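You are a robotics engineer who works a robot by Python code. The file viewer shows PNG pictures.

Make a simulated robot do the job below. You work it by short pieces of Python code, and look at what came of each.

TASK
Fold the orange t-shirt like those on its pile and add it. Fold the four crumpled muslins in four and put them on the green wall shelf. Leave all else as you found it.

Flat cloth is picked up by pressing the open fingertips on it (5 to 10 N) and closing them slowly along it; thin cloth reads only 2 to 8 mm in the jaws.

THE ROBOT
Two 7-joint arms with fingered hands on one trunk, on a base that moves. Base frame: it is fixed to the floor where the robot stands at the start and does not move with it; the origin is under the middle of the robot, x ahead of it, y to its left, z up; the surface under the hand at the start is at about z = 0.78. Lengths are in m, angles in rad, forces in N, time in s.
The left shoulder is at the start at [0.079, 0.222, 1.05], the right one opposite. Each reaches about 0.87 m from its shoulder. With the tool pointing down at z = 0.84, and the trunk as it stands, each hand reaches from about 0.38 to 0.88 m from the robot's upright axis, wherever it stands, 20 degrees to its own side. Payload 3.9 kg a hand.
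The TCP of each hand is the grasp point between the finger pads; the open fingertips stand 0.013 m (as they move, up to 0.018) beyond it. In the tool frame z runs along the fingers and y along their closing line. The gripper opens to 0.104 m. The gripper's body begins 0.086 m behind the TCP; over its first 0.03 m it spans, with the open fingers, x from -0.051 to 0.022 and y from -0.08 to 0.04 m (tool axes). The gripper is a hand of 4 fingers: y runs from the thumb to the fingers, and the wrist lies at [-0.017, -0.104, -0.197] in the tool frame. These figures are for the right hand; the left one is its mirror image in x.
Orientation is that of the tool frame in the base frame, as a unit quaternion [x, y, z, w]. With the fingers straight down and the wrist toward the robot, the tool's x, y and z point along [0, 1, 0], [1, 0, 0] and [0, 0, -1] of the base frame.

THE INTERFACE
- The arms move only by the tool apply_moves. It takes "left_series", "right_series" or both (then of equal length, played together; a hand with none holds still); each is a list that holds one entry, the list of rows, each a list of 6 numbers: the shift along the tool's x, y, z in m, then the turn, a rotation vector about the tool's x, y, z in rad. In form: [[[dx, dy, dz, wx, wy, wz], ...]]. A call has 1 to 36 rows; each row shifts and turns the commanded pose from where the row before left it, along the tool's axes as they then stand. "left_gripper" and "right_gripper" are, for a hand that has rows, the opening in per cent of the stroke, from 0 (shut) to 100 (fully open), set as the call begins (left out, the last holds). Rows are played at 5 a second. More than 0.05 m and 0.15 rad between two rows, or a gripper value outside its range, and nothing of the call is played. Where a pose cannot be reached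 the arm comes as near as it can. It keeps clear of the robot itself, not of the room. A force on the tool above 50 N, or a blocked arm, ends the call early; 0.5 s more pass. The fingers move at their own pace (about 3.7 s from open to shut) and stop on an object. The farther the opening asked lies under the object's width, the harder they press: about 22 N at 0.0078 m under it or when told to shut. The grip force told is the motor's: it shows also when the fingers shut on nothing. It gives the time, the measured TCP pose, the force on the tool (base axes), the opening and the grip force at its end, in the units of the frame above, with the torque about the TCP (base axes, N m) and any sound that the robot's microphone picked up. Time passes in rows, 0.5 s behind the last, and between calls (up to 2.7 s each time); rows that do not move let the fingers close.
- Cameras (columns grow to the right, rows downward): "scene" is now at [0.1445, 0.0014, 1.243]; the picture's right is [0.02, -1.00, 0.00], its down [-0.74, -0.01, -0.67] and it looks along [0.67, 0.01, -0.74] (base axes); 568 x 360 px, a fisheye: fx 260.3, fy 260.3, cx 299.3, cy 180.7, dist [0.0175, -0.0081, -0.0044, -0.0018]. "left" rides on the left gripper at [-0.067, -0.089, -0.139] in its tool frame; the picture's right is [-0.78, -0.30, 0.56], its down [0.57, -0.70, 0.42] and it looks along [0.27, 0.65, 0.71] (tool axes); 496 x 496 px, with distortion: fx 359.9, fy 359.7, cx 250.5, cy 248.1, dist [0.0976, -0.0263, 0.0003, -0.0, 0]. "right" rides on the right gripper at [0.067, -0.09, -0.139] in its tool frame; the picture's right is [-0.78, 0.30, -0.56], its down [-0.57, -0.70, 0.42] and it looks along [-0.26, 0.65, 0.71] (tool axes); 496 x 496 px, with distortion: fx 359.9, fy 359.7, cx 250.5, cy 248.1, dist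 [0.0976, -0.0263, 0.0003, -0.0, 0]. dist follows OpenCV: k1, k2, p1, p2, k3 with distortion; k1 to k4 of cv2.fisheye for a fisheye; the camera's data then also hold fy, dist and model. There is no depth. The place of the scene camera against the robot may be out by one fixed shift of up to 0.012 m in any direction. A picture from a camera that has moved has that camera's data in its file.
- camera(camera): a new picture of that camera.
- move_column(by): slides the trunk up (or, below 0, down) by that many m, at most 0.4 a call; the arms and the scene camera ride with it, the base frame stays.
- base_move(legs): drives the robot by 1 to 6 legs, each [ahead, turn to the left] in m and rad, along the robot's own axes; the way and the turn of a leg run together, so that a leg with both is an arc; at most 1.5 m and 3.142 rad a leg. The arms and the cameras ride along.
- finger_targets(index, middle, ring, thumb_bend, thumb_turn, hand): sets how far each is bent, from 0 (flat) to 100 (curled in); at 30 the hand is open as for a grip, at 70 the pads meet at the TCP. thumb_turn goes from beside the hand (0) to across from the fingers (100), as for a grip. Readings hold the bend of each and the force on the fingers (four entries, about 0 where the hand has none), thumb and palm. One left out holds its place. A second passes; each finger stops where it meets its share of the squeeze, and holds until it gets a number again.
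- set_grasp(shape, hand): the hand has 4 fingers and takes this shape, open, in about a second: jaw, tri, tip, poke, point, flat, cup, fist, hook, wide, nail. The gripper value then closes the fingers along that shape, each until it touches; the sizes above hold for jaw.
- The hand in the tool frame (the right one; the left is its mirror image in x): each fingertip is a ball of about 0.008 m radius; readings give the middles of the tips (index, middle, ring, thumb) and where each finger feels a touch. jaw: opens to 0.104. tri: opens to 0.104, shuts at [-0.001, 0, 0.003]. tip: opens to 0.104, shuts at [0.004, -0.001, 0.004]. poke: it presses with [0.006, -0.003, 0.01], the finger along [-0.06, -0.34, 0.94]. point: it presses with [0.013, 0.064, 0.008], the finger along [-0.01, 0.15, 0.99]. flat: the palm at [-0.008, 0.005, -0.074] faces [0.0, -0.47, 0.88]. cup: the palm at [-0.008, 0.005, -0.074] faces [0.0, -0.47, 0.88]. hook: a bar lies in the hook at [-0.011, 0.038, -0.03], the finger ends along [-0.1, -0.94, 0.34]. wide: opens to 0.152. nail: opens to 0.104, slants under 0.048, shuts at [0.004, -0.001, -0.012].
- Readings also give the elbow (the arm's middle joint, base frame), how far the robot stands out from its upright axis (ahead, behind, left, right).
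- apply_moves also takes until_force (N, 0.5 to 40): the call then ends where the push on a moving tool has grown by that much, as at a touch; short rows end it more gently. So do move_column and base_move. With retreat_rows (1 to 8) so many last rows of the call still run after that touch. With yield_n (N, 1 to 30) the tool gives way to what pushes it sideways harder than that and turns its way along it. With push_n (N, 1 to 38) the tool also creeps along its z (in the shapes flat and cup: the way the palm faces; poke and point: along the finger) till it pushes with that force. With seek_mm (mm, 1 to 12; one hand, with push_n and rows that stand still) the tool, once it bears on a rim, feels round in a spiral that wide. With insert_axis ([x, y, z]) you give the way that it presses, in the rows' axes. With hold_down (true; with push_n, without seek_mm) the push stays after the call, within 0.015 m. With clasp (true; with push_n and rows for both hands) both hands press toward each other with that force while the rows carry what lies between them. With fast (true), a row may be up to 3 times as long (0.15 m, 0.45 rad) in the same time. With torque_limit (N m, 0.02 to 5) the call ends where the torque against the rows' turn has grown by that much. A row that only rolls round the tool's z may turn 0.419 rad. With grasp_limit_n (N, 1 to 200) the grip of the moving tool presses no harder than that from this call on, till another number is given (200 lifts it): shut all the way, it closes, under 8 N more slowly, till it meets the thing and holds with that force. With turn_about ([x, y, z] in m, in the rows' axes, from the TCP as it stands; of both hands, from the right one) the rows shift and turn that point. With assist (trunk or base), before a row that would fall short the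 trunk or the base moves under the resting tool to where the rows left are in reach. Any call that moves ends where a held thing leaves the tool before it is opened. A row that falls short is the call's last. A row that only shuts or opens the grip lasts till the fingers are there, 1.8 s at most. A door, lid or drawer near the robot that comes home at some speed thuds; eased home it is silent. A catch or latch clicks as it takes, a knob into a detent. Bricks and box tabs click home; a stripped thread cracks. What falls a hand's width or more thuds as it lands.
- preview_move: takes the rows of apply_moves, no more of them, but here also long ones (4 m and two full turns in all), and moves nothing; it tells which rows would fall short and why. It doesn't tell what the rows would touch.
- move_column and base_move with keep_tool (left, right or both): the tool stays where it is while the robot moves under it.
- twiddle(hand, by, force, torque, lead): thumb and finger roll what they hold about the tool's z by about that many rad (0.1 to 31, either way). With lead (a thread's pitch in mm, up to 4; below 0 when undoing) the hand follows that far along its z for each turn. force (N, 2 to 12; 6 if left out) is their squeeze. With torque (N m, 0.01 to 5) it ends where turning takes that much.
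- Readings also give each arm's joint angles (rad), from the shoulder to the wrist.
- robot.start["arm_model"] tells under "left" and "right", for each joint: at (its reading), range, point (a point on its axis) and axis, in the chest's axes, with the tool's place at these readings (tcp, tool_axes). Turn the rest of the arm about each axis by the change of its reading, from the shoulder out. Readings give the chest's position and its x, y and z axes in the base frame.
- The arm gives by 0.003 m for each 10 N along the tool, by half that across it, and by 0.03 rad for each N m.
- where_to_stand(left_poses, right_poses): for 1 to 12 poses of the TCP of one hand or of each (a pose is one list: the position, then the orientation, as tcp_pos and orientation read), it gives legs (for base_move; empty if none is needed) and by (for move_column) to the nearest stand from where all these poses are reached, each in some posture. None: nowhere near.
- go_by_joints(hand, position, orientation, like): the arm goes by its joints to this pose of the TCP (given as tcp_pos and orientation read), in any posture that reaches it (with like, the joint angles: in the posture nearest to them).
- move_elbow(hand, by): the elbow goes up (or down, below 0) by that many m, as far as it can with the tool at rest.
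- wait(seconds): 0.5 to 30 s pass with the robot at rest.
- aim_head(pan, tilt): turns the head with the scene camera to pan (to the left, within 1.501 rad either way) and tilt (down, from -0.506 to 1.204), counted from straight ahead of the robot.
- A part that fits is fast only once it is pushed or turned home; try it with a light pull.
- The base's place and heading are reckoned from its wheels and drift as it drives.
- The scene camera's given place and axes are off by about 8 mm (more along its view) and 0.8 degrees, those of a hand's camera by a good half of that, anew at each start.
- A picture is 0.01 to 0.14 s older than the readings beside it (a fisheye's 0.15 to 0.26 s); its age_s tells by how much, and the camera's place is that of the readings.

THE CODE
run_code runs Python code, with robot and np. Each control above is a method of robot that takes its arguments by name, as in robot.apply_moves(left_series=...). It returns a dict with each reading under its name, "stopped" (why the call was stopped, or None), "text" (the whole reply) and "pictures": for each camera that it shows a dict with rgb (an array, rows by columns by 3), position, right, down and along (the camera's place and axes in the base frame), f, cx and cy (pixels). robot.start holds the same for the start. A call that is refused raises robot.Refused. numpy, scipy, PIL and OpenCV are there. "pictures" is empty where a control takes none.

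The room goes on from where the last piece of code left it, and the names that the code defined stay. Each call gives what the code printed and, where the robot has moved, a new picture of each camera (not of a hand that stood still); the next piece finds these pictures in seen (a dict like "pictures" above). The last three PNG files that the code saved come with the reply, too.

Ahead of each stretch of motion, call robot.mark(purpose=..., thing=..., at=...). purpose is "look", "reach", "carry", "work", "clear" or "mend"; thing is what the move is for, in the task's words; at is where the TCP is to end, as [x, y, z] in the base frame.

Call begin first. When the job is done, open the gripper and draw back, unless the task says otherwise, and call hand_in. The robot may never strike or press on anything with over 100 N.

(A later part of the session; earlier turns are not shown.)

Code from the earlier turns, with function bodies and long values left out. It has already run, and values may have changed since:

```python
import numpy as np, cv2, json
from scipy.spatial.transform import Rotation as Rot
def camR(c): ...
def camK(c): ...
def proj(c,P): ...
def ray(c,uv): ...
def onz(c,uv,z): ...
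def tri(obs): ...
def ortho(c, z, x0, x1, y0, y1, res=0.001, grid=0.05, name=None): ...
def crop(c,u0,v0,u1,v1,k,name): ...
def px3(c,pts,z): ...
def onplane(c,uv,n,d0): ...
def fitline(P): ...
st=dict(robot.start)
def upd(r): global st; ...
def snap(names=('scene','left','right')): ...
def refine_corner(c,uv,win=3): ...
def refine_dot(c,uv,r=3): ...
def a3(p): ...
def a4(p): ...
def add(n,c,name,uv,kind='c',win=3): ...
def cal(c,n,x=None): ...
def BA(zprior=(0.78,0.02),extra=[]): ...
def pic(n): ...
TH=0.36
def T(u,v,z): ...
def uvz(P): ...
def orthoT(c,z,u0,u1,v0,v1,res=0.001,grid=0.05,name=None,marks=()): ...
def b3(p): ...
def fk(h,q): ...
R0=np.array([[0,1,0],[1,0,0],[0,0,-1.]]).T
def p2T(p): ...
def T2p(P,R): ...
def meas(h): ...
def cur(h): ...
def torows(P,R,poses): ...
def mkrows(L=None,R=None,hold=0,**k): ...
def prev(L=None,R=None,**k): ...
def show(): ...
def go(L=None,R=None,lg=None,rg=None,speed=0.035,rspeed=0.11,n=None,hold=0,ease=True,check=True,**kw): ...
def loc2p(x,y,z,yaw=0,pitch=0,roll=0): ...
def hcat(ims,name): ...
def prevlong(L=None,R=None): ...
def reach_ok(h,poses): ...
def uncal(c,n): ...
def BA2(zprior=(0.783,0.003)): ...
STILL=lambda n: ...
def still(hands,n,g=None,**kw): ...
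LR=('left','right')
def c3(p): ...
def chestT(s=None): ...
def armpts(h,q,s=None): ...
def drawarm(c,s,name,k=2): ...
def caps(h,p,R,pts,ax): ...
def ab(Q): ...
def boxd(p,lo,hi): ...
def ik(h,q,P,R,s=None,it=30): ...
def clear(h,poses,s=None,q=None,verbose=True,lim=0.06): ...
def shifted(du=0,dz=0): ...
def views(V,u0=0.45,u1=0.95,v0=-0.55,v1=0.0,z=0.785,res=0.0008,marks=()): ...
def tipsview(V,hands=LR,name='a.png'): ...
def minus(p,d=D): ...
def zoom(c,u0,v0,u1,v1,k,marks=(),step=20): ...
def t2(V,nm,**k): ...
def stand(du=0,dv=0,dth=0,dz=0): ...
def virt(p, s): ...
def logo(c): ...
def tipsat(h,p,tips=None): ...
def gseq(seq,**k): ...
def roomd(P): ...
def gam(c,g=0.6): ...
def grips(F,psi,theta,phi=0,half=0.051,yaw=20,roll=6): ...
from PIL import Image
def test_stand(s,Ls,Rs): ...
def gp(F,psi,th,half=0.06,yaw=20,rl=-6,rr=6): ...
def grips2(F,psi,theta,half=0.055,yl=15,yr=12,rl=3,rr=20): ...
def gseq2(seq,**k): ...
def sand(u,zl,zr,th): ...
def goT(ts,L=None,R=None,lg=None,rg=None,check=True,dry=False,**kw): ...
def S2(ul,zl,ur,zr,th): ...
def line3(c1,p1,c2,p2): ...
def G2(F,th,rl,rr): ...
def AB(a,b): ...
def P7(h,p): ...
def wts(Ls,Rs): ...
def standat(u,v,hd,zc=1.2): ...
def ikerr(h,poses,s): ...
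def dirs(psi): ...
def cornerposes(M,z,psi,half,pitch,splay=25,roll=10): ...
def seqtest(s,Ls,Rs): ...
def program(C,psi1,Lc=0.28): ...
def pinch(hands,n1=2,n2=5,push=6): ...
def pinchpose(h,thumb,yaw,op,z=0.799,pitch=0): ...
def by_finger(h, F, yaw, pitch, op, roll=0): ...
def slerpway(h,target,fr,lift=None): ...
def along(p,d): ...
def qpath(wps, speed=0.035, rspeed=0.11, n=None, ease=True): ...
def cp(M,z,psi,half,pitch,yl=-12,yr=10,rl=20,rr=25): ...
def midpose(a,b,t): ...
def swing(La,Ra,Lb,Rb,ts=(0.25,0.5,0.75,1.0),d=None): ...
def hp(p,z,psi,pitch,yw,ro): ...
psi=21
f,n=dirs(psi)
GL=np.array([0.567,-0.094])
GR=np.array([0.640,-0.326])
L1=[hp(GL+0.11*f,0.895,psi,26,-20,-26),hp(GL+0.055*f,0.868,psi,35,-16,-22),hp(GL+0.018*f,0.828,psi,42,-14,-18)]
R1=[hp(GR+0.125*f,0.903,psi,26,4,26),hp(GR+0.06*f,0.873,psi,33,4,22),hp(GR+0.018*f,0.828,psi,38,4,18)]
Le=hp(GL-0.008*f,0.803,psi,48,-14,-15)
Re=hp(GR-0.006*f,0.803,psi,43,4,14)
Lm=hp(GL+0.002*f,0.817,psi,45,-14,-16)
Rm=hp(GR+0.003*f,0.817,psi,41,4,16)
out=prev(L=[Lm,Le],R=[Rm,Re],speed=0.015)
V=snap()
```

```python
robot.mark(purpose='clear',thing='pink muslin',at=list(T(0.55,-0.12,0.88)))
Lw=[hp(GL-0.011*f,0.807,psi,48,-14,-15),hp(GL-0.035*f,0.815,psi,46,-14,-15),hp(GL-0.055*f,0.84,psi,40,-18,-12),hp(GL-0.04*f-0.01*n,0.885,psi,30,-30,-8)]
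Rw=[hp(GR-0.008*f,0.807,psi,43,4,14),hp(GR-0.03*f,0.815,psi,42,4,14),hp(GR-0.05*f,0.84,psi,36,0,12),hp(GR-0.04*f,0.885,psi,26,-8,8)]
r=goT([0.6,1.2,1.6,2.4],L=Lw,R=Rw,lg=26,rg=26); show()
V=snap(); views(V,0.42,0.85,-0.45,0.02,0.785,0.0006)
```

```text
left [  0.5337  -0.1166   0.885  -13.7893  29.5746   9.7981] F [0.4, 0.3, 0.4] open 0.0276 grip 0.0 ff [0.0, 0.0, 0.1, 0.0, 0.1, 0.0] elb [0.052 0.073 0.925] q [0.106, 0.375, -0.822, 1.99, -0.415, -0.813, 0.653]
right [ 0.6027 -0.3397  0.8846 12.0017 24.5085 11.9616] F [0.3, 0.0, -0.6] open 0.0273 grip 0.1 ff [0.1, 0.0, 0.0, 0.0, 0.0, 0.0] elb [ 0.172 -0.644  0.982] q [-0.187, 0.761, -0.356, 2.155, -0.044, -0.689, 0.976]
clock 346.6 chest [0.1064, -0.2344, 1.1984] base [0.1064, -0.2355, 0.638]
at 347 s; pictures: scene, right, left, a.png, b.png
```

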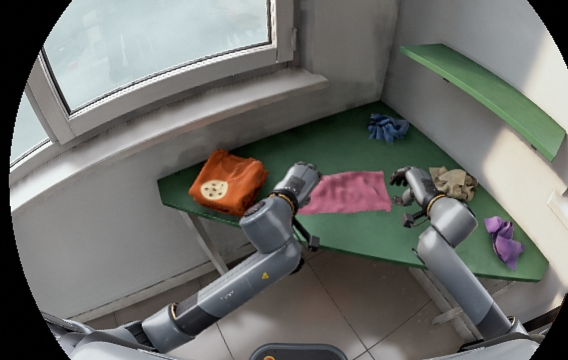

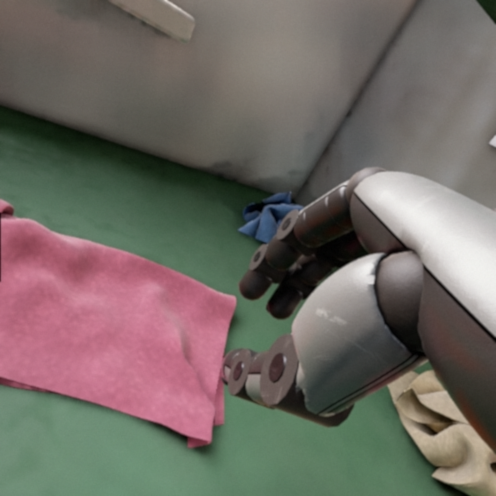

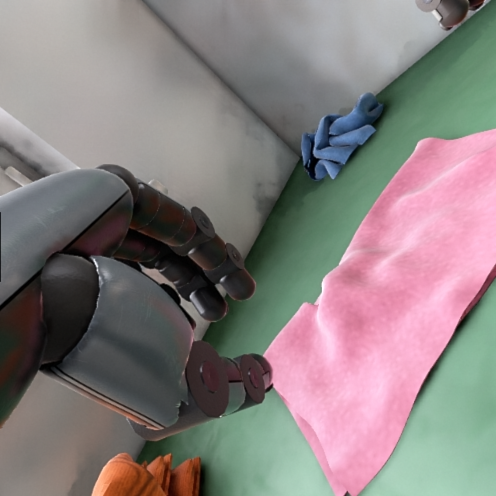

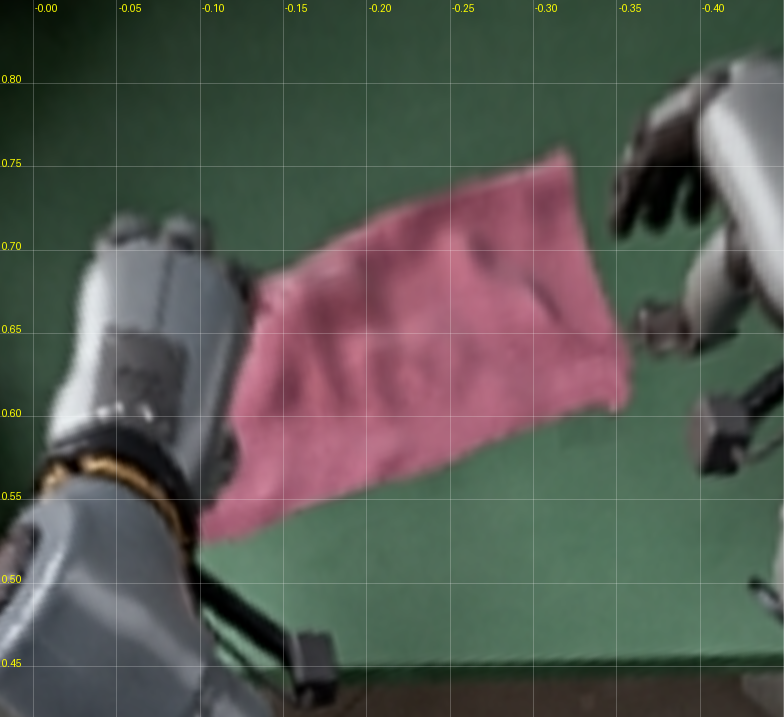

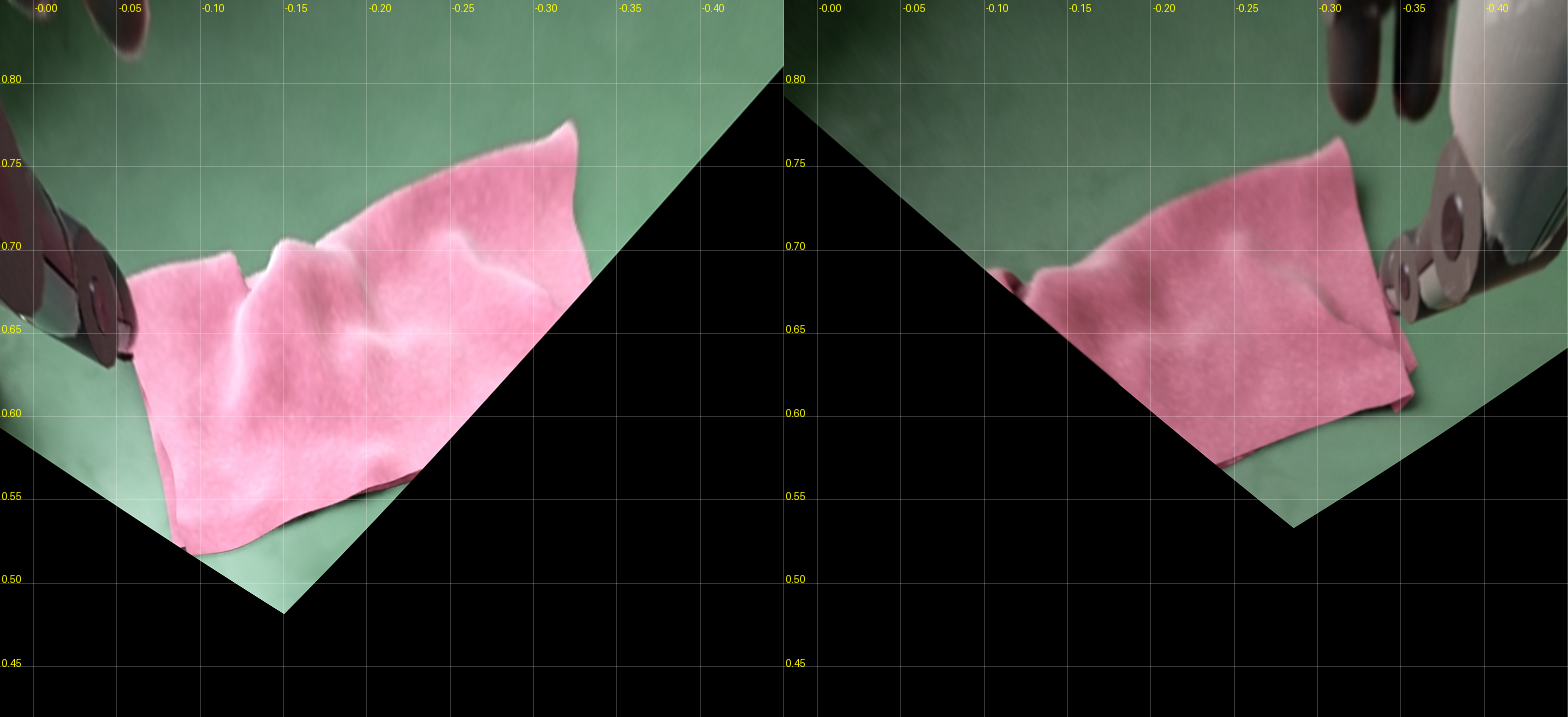

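```python
Cc=np.array([0.639,-0.203]); psi2=-76
Lh,Rh=gseq([((*Cc,0.86),psi2,3),((*Cc,0.796),psi2,0),((*(Cc+0.02*dirs(psi2)[0]),0.97),psi2+10,25),((0.66,-0.33,1.22),-55,35),((*AB(0.93,0.26),1.30),-45,38),((*AB(1.03,0.26),1.275),-45,40),((*AB(0.91,0.26),1.17),-45,48)],half=0.052)
print(np.round(Lh[1],3),np.round(Rh[1],3))
for stn in [(0.10,-0.27,-31,1.2),(0.10,-0.27,-40,1.2),(0.10,-0.27,-31,1.3),(0.08,-0.22,-35,1.25),(0.12,-0.25,-38,1.28)]:
    print(stn); 
    for i,x in enumerate(seqtest(standat(*stn),Lh,Rh)): 
        if x!='ok': print('  ',i,x)
print('now',seqtest(st,Lh[:2],Rh[:2]))
```

```text
[  0.689  -0.19    0.796 -96.     -0.     -6.   ] [  0.589  -0.216   0.796 -56.     -0.      6.   ]
(0.1, -0.27, -31, 1.2)
   0 right the arm would meet the robot's body; short by 0.051 m and 0.052 rad; no clear posture reaches the last pose from here; it does with the tool turned b
   1 right the arm would meet the robot's body; short by 0.063 m and 0.07 rad; no clear posture reaches the last pose from here; with assist the robot looks for
   2 right the arm would meet the robot's body; short by 0.069 m and 0.052 rad; no clear posture reaches the last pose from here; it does with the tool turned b
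(0.1, -0.27, -40, 1.2)
   0 right the arm would meet the robot's body; short by 0.103 m and 0.07 rad; no clear posture reaches the last pose from here; it does with the tool turned by
   1 right the arm would meet the robot's body; short by 0.11 m and 0.087 rad; no clear posture reaches the last pose from here; with assist the robot looks for
   2 right the arm would meet the robot's body; short by 0.082 m and 0.035 rad; no clear posture reaches the last pose from here; it does with the tool turned b
   5 right the arm is stretched; short by 0.05 m and 0.035 rad; no clear posture reaches the last pose from here; it does with the base 0.1 m ahead and 0.0 to t
(0.1, -0.27, -31, 1.3)
   0 right the arm would meet the robot's body; short by 0.08 m and 0.087 rad; no clear posture reaches the last pose from here; with assist the robot looks for
   1 right the arm would meet the robot's body; short by 0.097 m and 0.105 rad; no clear posture reaches the last pose from here; with assist the robot looks fo
   2 right the arm would meet the robot's body; short by 0.055 m and 0.035 rad; no clear posture reaches the last pose from here; with assist the robot looks fo
(0.08, -0.22, -35, 1.25)
   0 right the arm would meet the robot's body; short by 0.052 m and 0.035 rad; no clear posture reaches the last pose from here; with assist the robot looks fo
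   1 right the arm would meet the robot's body; short by 0.065 m and 0.07 rad; no clear posture reaches the last pose from here; with assist the robot looks for
   2 right the arm would meet the robot's body; short by 0.029 m and 0.017 rad; no clear posture reaches the last pose from here; it does with the tool turned b
   5 right the arm is stretched; short by 0.034 m and 0.017 rad; no clear posture reaches the last pose from here; it does with the base 0.1 m ahead and 0.0 to 
(0.12, -0.25, -38, 1.28)
   0 right the arm would meet the robot's body; short by 0.085 m and 0.07 rad; no clear posture reaches the last pose from here; with assist the robot looks for
   1 right the arm would meet the robot's body; short by 0.098 m and 0.087 rad; no clear posture reaches the last pose from here; with assist the robot looks fo
   2 right the arm would meet the robot's body; short by 0.059 m and 0.017 rad; no clear posture reaches the last pose from here; it does with the tool turned b
now ['left  the arm is stretched; short by 0.029 m and 0.262 rad; no clear posture reaches the last pose from here; it does with the base 0.2 m ahead and 0.0 to ', 'left  the arm is stretched; short by 0.04 m and 0.332 rad; no clear posture reaches the last pose from here; it does with the base 0.2 m ahead and 0.0 to t']
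at 347 s; pictures: scene
```

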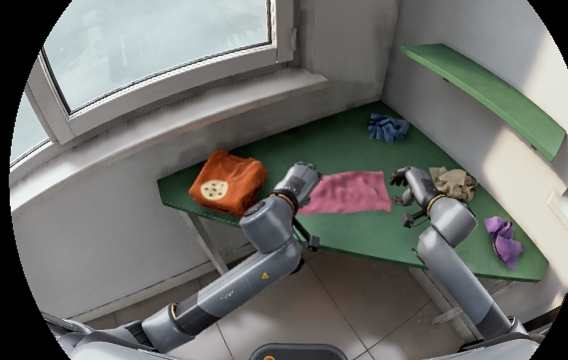

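```python
def ok1(h,p,s):
    t=robot.preview_move(**{h+'_series':[torows(*meas(h),[virt(p,s)])]})['text'].split('\n')[0]
    if 'every row' in t: return 'ok'
    if 'another posture' in t or 'other posture' in t: return 'post'
    i=t.find('short by'); return t[i+9:i+14]
for stn in [(0.10,-0.27,-28,1.2),(0.06,-0.25,-20,1.2),(0.10,-0.12,-35,1.2),(0.10,-0.27,-15,1.2)]:
    s=standat(*stn); o=[]
    for C_,ps in [((0.639,-0.203),-76),((0.65,-0.23),-60),((0.65,-0.26),-50),((0.63,-0.28),-40)]:
        g=grips((*C_,0.796),ps,0,half=0.052)
        o.append((ps,ok1('left',g['left'],s),ok1('right',g['right'],s)))
    print(stn,o)
```

```text
(0.1, -0.27, -28, 1.2) [(-76, 'ok', '0.363'), (-60, 'ok', '0.32 '), (-50, 'ok', '0.278'), (-40, 'ok', '0.242')]
(0.06, -0.25, -20, 1.2) [(-76, 'ok', '0.299'), (-60, 'ok', '0.257'), (-50, 'ok', '0.217'), (-40, 'ok', '0.161')]
(0.1, -0.12, -35, 1.2) [(-76, 'ok', '0.275'), (-60, 'ok', '0.237'), (-50, 'ok', '0.2 m'), (-40, 'ok', '0.158')]
(0.1, -0.27, -15, 1.2) [(-76, 'ok', '0.27 '), (-60, 'ok', '0.223'), (-50, 'ok', '0.17 '), (-40, 'ok', '0.142')]
at 347 s; pictures: scene
```

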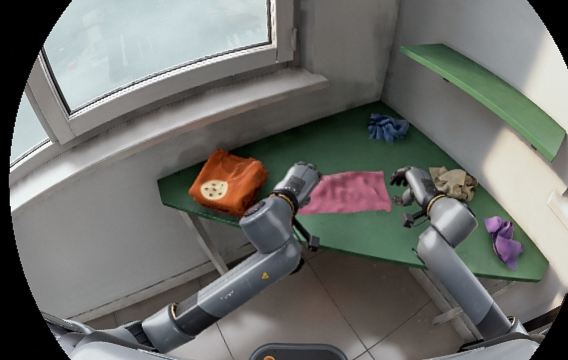

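```python
def ok2(l,r_,s):
    t=robot.preview_move(left_series=[torows(*meas('left'),[virt(l,s)])],right_series=[torows(*meas('right'),[virt(r_,s)])])['text'].split('\n')
    t=[x for x in t if 'fingertips' not in x]
    if 'every row' in t[0]: return 'ok'
    return '/'.join(x[0]+x[x.find('short by')+9:x.find('short by')+14]+('p' if 'posture' in x and 'no clear' not in x else '') for x in t)
for stn in [(0.10,-0.27,-28,1.2),(0.06,-0.25,-20,1.2),(0.017,-0.258,-15,1.2),(0.10,-0.12,-35,1.2),(0.10,-0.27,-15,1.2),(0.017,-0.258,0,1.2)]:
    s=standat(*stn); o=[]
    for C_,ps in [((0.639,-0.203),-76),((0.65,-0.23),-60),((0.65,-0.26),-50),((0.63,-0.28),-40)]:
        g=grips((*C_,0.796),ps,0,half=0.052)
        o.append((ps,ok2(g['left'],g['right'],s)))
    print(stn,o)
```

```text
(0.1, -0.27, -28, 1.2) [(-76, 'r0.045'), (-60, 'ok'), (-50, 'ok'), (-40, 'ok')]
(0.06, -0.25, -20, 1.2) [(-76, 'ok'), (-60, 'ok'), (-50, 'ok'), (-40, 'ok')]
(0.017, -0.258, -15, 1.2) [(-76, 'ok'), (-60, 'ok'), (-50, 'ok'), (-40, 'ok')]
(0.1, -0.12, -35, 1.2) [(-76, 'ok'), (-60, 'ok'), (-50, 'ok'), (-40, 'ok')]
(0.1, -0.27, -15, 1.2) [(-76, 'ok'), (-60, 'ok'), (-50, 'ok'), (-40, 'ok')]
(0.017, -0.258, 0, 1.2) [(-76, 'l0.014'), (-60, 'l0.006'), (-50, 'ok'), (-40, 'ok')]
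at 347 s; pictures: scene
```

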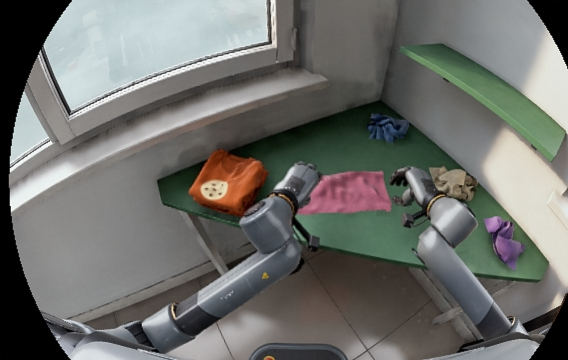

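```python
Lh,Rh=gseq([((*Cc,0.86),psi2,3),((*Cc,0.796),psi2,0),((0.66,-0.24,0.97),psi2+15,22),((0.68,-0.35,1.22),-50,35),((*AB(0.93,0.26),1.30),-45,40),((*AB(1.03,0.26),1.275),-45,45),((*AB(0.91,0.26),1.17),-45,48),((*AB(1.03,0.08),1.275),-45,45),((*AB(0.91,0.08),1.17),-45,48)],half=0.052)
for stn in [(0.10,-0.27,-17,1.2),(0.11,-0.26,-19,1.2),(0.11,-0.26,-19,1.3),(0.12,-0.24,-20,1.25)]:
    s=standat(*stn); print(stn,[ok2(l,r_,s) for l,r_ in zip(Lh,Rh)])
```

```text
(0.1, -0.27, -17, 1.2) ['ok', 'ok', 'ok', 'ok', 'ok', 'l0.027', 'ok', 'ok', 'ok']
(0.11, -0.26, -19, 1.2) ['ok', 'ok', 'ok', 'ok', 'ok', 'l0.01 ', 'ok', 'ok', 'ok']
(0.11, -0.26, -19, 1.3) ['ok', 'r0.02 ', 'ok', 'ok', 'ok', 'ok', 'ok', 'ok', 'ok']
(0.12, -0.24, -20, 1.25) ['ok', 'ok', 'ok', 'ok', 'ok', 'ok', 'ok', 'ok', 'ok']
at 347 s; pictures: scene
```

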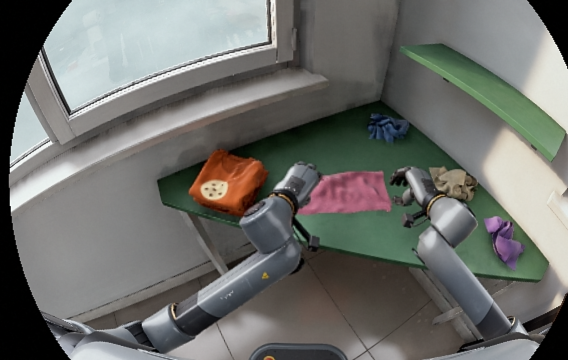

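```python
robot.mark(purpose='reach',thing='pink muslin',at=list(T(0.689,-0.19,0.80)))
Lm=[0.665,-0.135,0.875,-62,8,-4]; Rm=[0.605,-0.285,0.875,-14,6,5]
print(ok2(Lm,Rm,standat(0.115,-0.261,-19.2,1.2)),ok2(Lm,Rm,standat(0.065,-0.25,-2,1.2)))
out=prev(L=[Lm],R=[Rm]); clear('left',out['left']);clear('right',out['right'])
```

```text
ok ok
12 rows: ['every row is in reach']
left ikerr 0.000 {}
right ikerr 0.000 {}
at 347 s; pictures: scene
```

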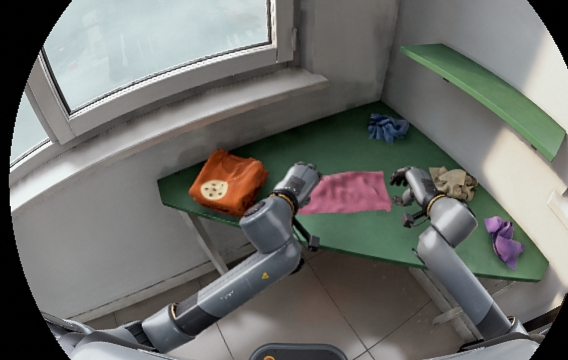

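```python
r=go(L=[Lm],R=[Rm],lg=60,rg=60,rspeed=0.14)
r=upd(robot.base_move(legs=[[0.10,np.radians(-35)]],keep_tool='both')); print(r['stopped']); show()
def basepos():
    import re
    m=re.search(r'robot x, y, heading: \[(.*?)\]',st['text']); x,y,h=map(float,m.group(1).split(',')); q=uvz(np.array([x,y,0])); return np.round([q[0],q[1],np.degrees(h-TH)],3)
print(basepos())
V=snap(); views(V,0.42,0.85,-0.45,0.02,0.785,0.0006)
```

```text
None
left [  0.6675  -0.1516   0.8754 -63.5401   8.1724  -3.9414] F [0.2, -0.1, 0.2] open 0.0601 grip 0.0 ff [0.0, 0.0, 0.1, 0.0, 0.1, 0.0] elb [0.397 0.177 1.222] q [0.155, 1.689, -0.585, 2.149, 1.84, -0.389, -0.435]
right [  0.6034  -0.3004   0.8753 -15.6016   6.2982   4.6813] F [0.3, -0.1, -0.1] open 0.0616 grip 0.0 ff [0.0, 0.0, 0.0, 0.0, 0.0, 0.0] elb [ 0.233 -0.519  0.939] q [0.422, 0.035, -1.066, 1.768, -0.264, -1.506, 1.133]
clock 354.9 chest [0.199, -0.2037, 1.199] base [0.1971, -0.2034, -0.004]
[  0.113  -0.26  -20.856]
at 355 s; pictures: scene, right, left, a.png, b.png
```

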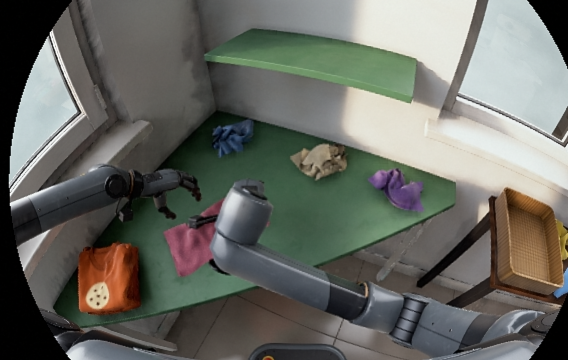

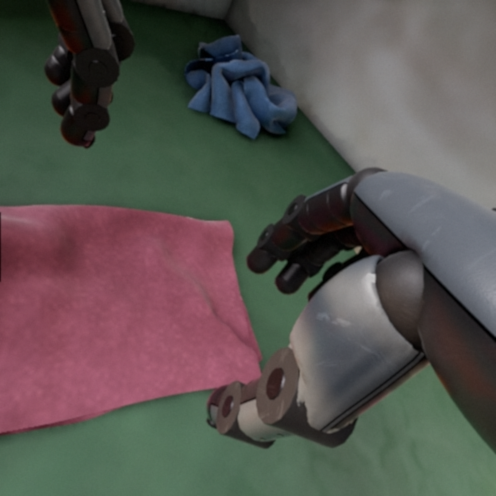

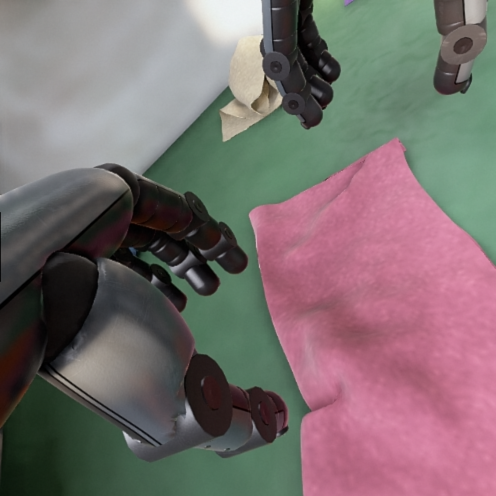

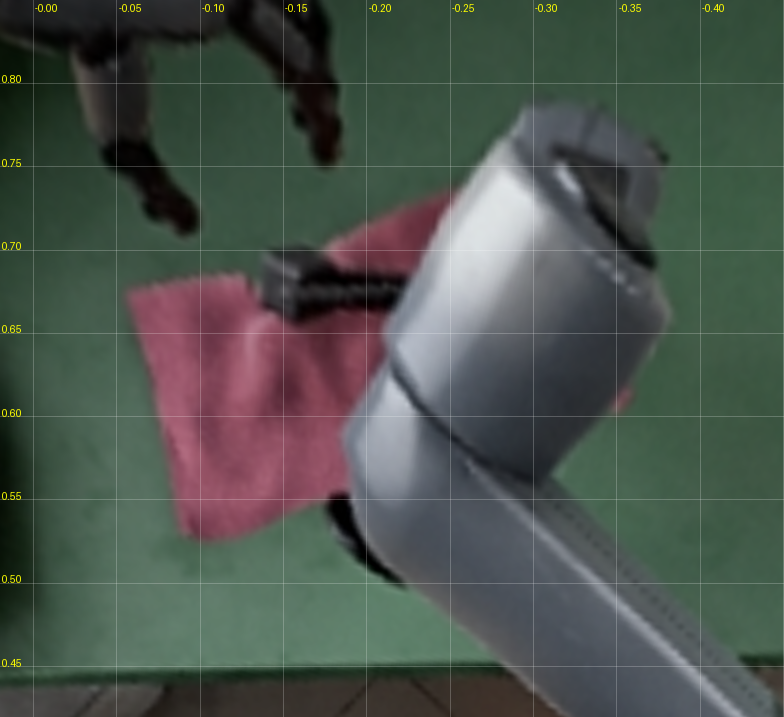

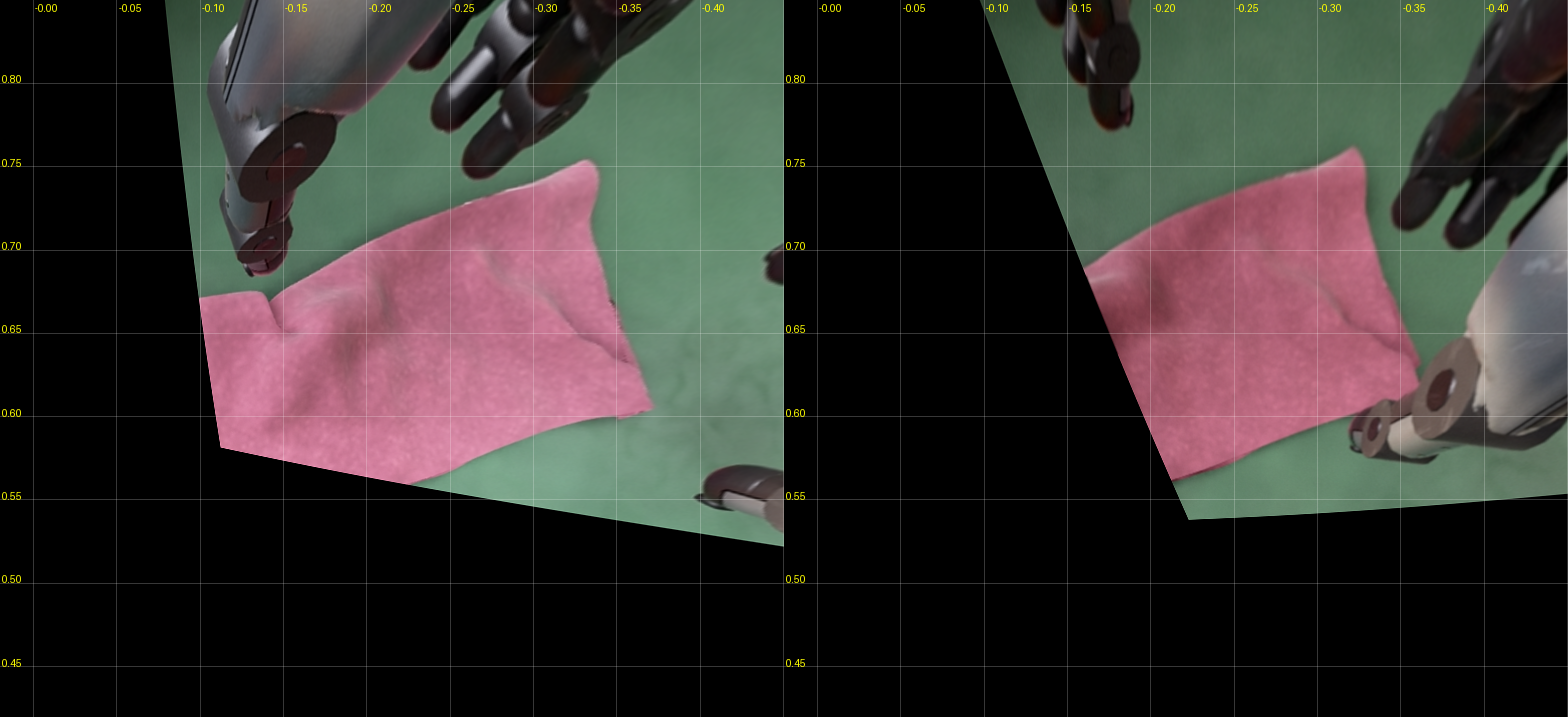

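```python
Lp=[0.670,-0.194,0.799,-84,0,-6]; Rp=[0.589,-0.216,0.799,-48,0,7]
def up(p,dz): q=list(p); q[2]+=dz; return q
out=prev(L=[up(Lp,0.03),up(Lp,0.006)],R=[up(Rp,0.03),up(Rp,0.006)]); clear('left',out['left']);clear('right',out['right'])
for h,p in (('left',Lp),('right',Rp)): print(np.round(tipsat(h,p),3))
```

```text
9 rows: ['every row is in reach']
left ikerr 0.000 {}
right ikerr 0.000 {}
[[ 0.664 -0.234  0.796]
 [ 0.684 -0.231  0.793]
 [ 0.706 -0.23   0.794]
 [ 0.666 -0.154  0.796]]
[[ 0.623 -0.238  0.796]
 [ 0.608 -0.252  0.794]
 [ 0.59  -0.266  0.795]
 [ 0.563 -0.186  0.796]]
at 355 s; pictures: scene
```

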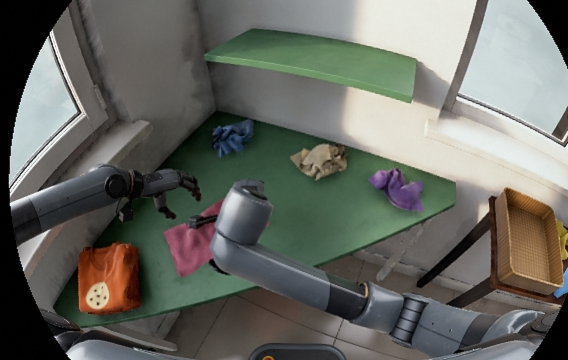

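```python
r=go(L=[up(Lp,0.03),up(Lp,0.004)],R=[up(Rp,0.03),up(Rp,0.004)],lg=57,rg=57); show()
def tipcheck(V,name='a.png',z=0.784):
    ims=[]
    for h in LR:
        mk=[(t[0],t[1],z) for g in LR for t in tipsat(g,cur(g))]
        ims.append(zoom(V[h],0,0,496,496,1.6,marks=mk,step=40))
    hcat(ims,name)
V=snap(); tipcheck(V)
```

```text
left [  0.6692  -0.193    0.8029 -83.8664  -0.0678  -6.2324] F [0.0, 0.1, 0.2] open 0.0589 grip 0.1 ff [0.0, 0.0, 0.1, 0.1, 0.1, 0.0] elb [0.446 0.133 1.117] q [0.403, 1.264, -0.738, 1.848, 1.723, -0.846, -0.709]
right [  0.5887  -0.2151   0.8037 -47.8127  -0.3185   7.1796] F [0.2, -0.3, -0.1] open 0.0594 grip 0.0 ff [0.0, 0.0, 0.0, 0.0, 0.0, 0.1] elb [ 0.386 -0.486  1.097] q [1.272, -0.08, -1.721, 1.44, 0.689, -1.616, 2.468]
clock 358.9 chest [0.1985, -0.2038, 1.1997] base [0.1971, -0.2034, -0.002]
at 359 s; pictures: scene, right, left, a.png
```

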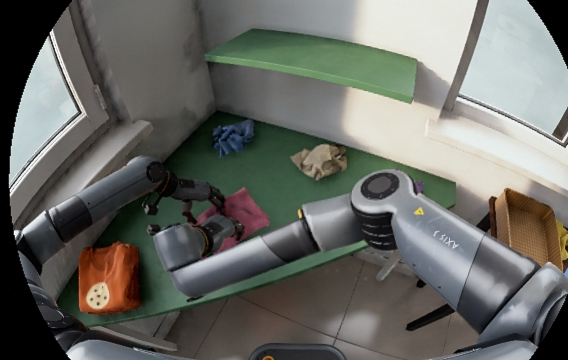

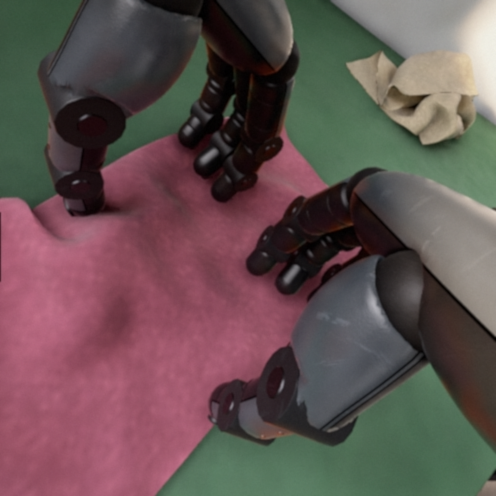

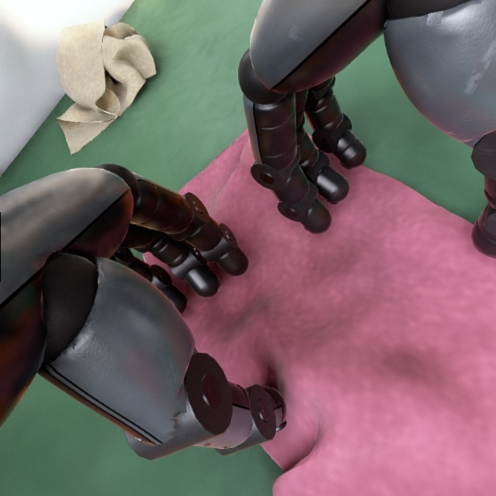

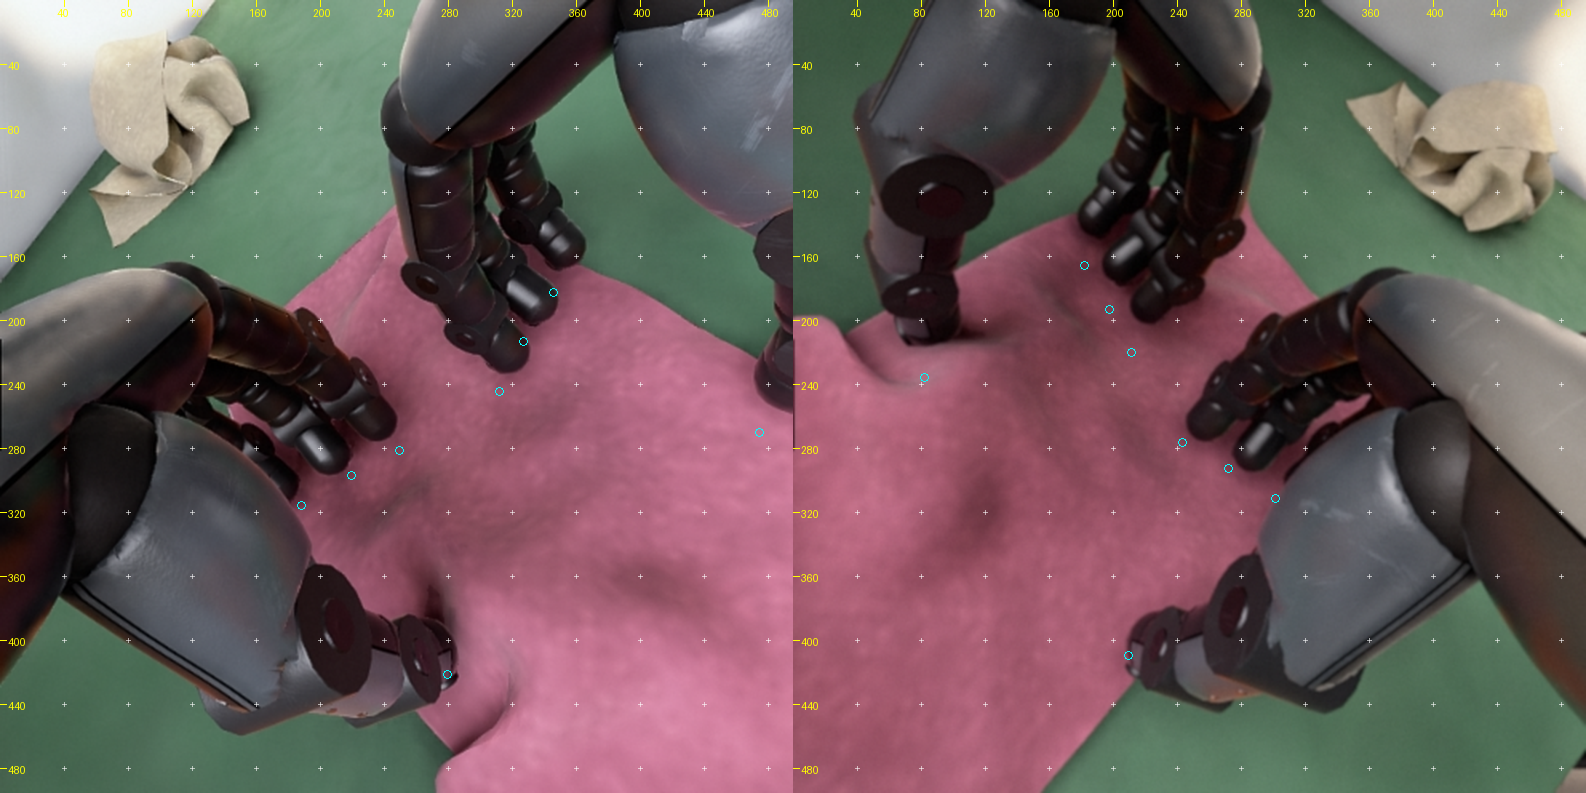

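```python
robot.mark(purpose='work',thing='pink muslin',at=list(T(0.67,-0.194,0.795)))
r=still(LR,4,push_n=8); show()
r=still(LR,11,g=0,push_n=8); show()
V=snap(); hcat([Image.fromarray(V['left']['rgb']).resize((744,744)),Image.fromarray(V['right']['rgb']).resize((744,744))],'a.png')
```

```text
left [  0.6686  -0.1944   0.7951 -83.7313   0.3933  -5.7541] F [0.9, 0.4, 7.2] open 0.0588 grip 0.1 ff [0.1, 2.5, 0.1, 0.0, 0.0, 0.1] elb [0.444 0.131 1.112] q [0.394, 1.246, -0.744, 1.834, 1.712, -0.831, -0.721]
right [  0.5897  -0.2154   0.798  -47.9462   0.2446   7.2381] F [0.7, -0.3, 6.7] open 0.0594 grip 0.1 ff [0.0, 0.0, 0.1, 0.0, 0.0, 0.1] elb [ 0.384 -0.483  1.095] q [1.264, -0.093, -1.733, 1.415, 0.681, -1.606, 2.468]
clock 359.9 chest [0.1972, -0.2043, 1.2002] base [0.1971, -0.2034, -0.002]
left [  0.6667  -0.1952   0.7957 -83.8577   0.0966  -6.0362] F [-2.9, -1.7, 8.0] open 0.0 grip 22.4 ff [0.0, 0.0, 0.0, 0.0, 0.1, 0.1] elb [0.446 0.13  1.112] q [0.4, 1.244, -0.747, 1.836, 1.71, -0.84, -0.714]
right [  0.59    -0.2148   0.7968 -48.0096   0.3      7.3298] F [2.8, 1.2, 9.3] open 0.0051 grip 21.8 ff [0.1, 0.0, 0.0, 0.0, 0.0, 0.1] elb [ 0.384 -0.482  1.093] q [1.258, -0.098, -1.733, 1.403, 0.677, -1.604, 2.466]
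clock 365.2 chest [0.1969, -0.2048, 1.1998] base [0.1971, -0.2034, -0.002]
at 365 s; pictures: scene, right, left, a.png
```

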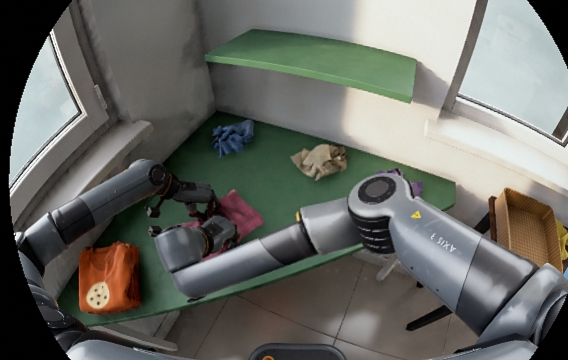

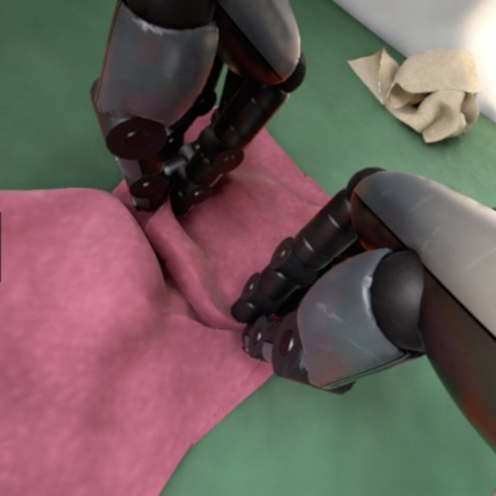

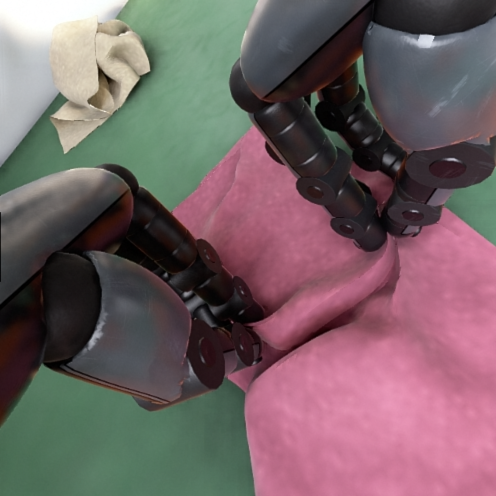

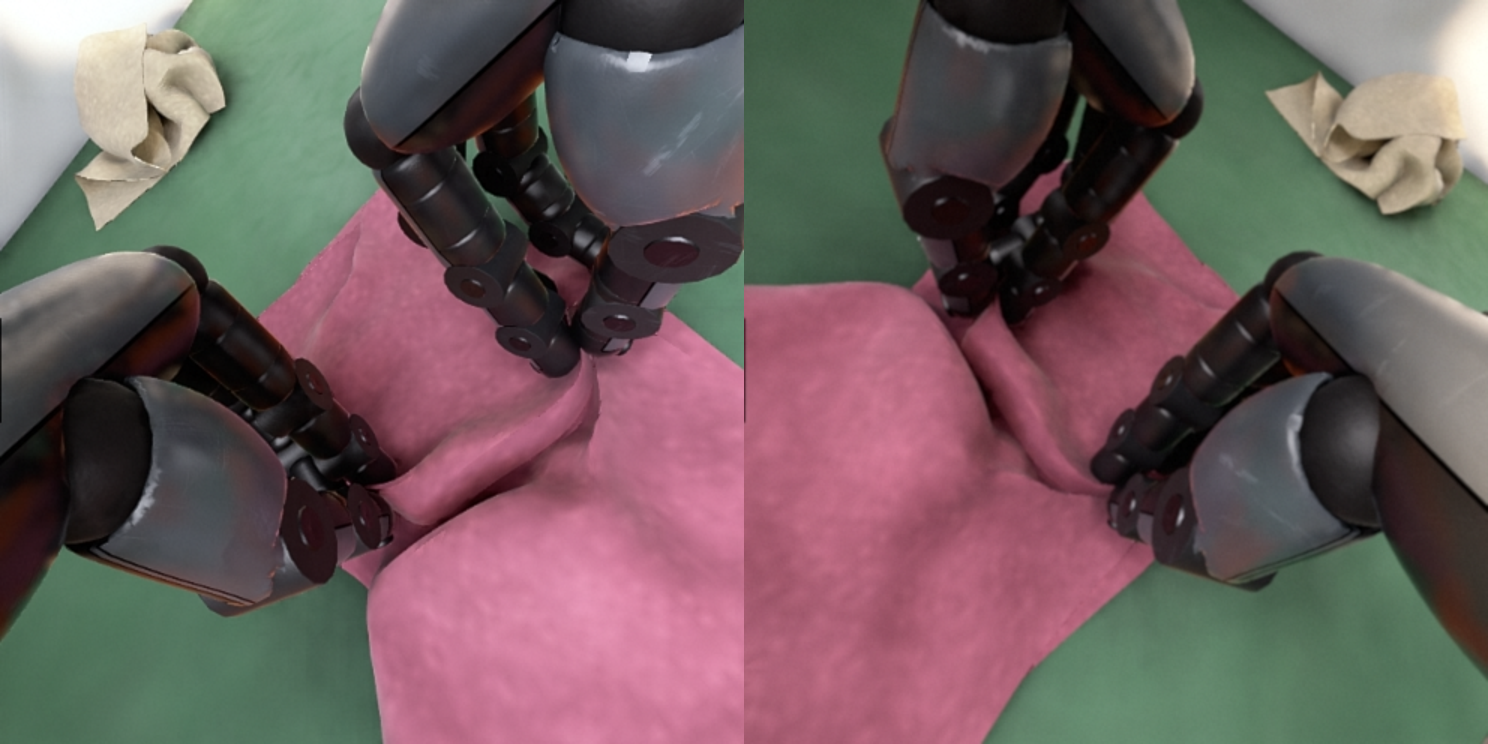

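```python
l=cur('left');r_=cur('right')
Lw=[[l[0]-0.002,l[1]-0.001,0.845,-82,6,-6]];Rw=[[r_[0]+0.003,r_[1]-0.001,0.847,-47,6,7]]
r=go(L=Lw,R=Rw,n=5); show()
V=snap(); hcat([Image.fromarray(V['left']['rgb']).resize((744,744)),Image.fromarray(V['right']['rgb']).resize((744,744))],'a.png')
```

```text
left [  0.6661  -0.1952   0.8402 -81.8728   6.0322  -6.0483] F [-0.4, -0.2, 0.1] open 0.0 grip 21.7 ff [0.0, 0.0, 0.0, 0.0, 0.0, 0.0] elb [0.43  0.15  1.135] q [0.319, 1.346, -0.618, 1.929, 1.852, -0.791, -0.747]
right [  0.593   -0.2154   0.8423 -47.2545   5.4786   6.4685] F [0.8, 0.1, -0.4] open 0.0018 grip 22.4 ff [0.1, 0.1, 0.1, 0.1, 0.0, 0.0] elb [ 0.391 -0.481  1.11 ] q [1.321, -0.091, -1.684, 1.477, 0.668, -1.735, 2.445]
clock 366.7 chest [0.1989, -0.2039, 1.1999] base [0.1971, -0.2034, -0.002]
at 367 s; pictures: scene, right, left, a.png
```

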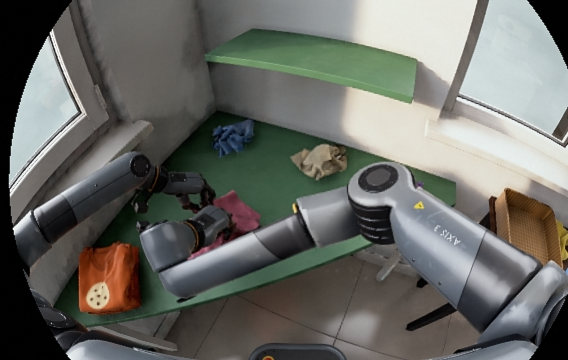

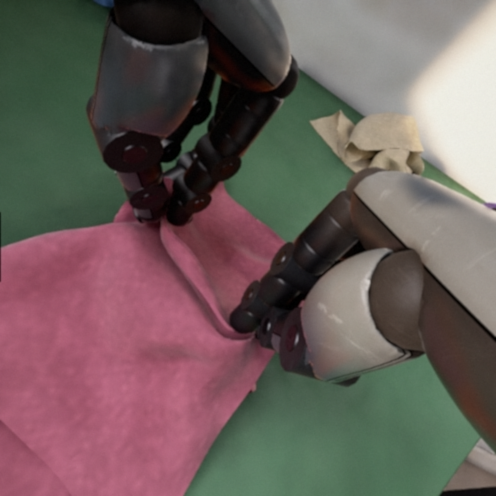

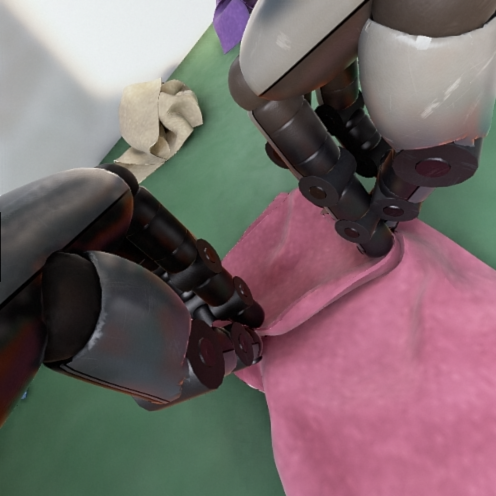

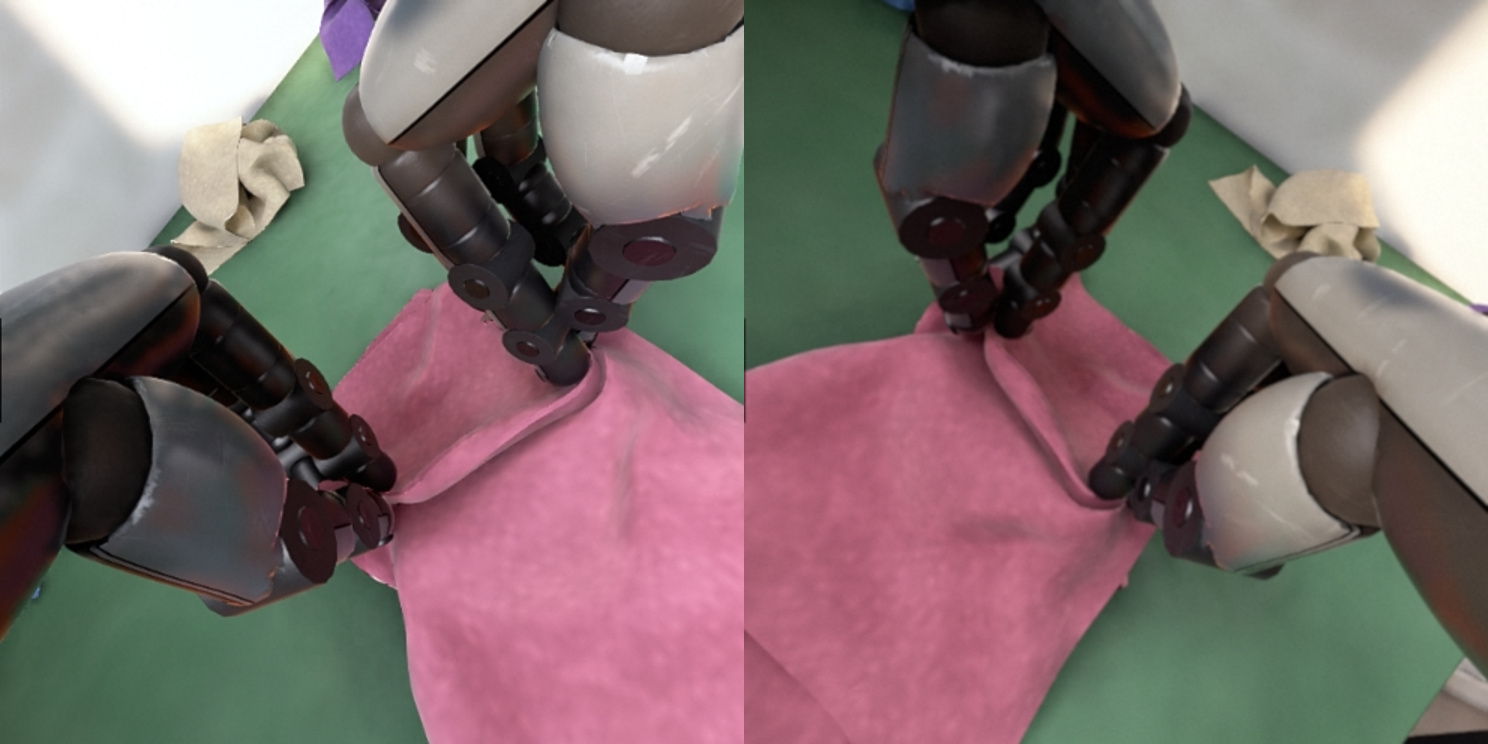

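```python
hcat([zoom(V['scene'],140,160,290,300,6),zoom(V['right'],0,180,320,496,2.6)],'a.png')
views(V,0.48,0.80,-0.40,-0.02,0.785,0.0005)
hcat([zoom(V['scene'],140,160,290,300,6),zoom(V['right'],0,180,320,496,2.6)],'a.png')
```

```text
at 367 s; pictures: b.png, a.png
```

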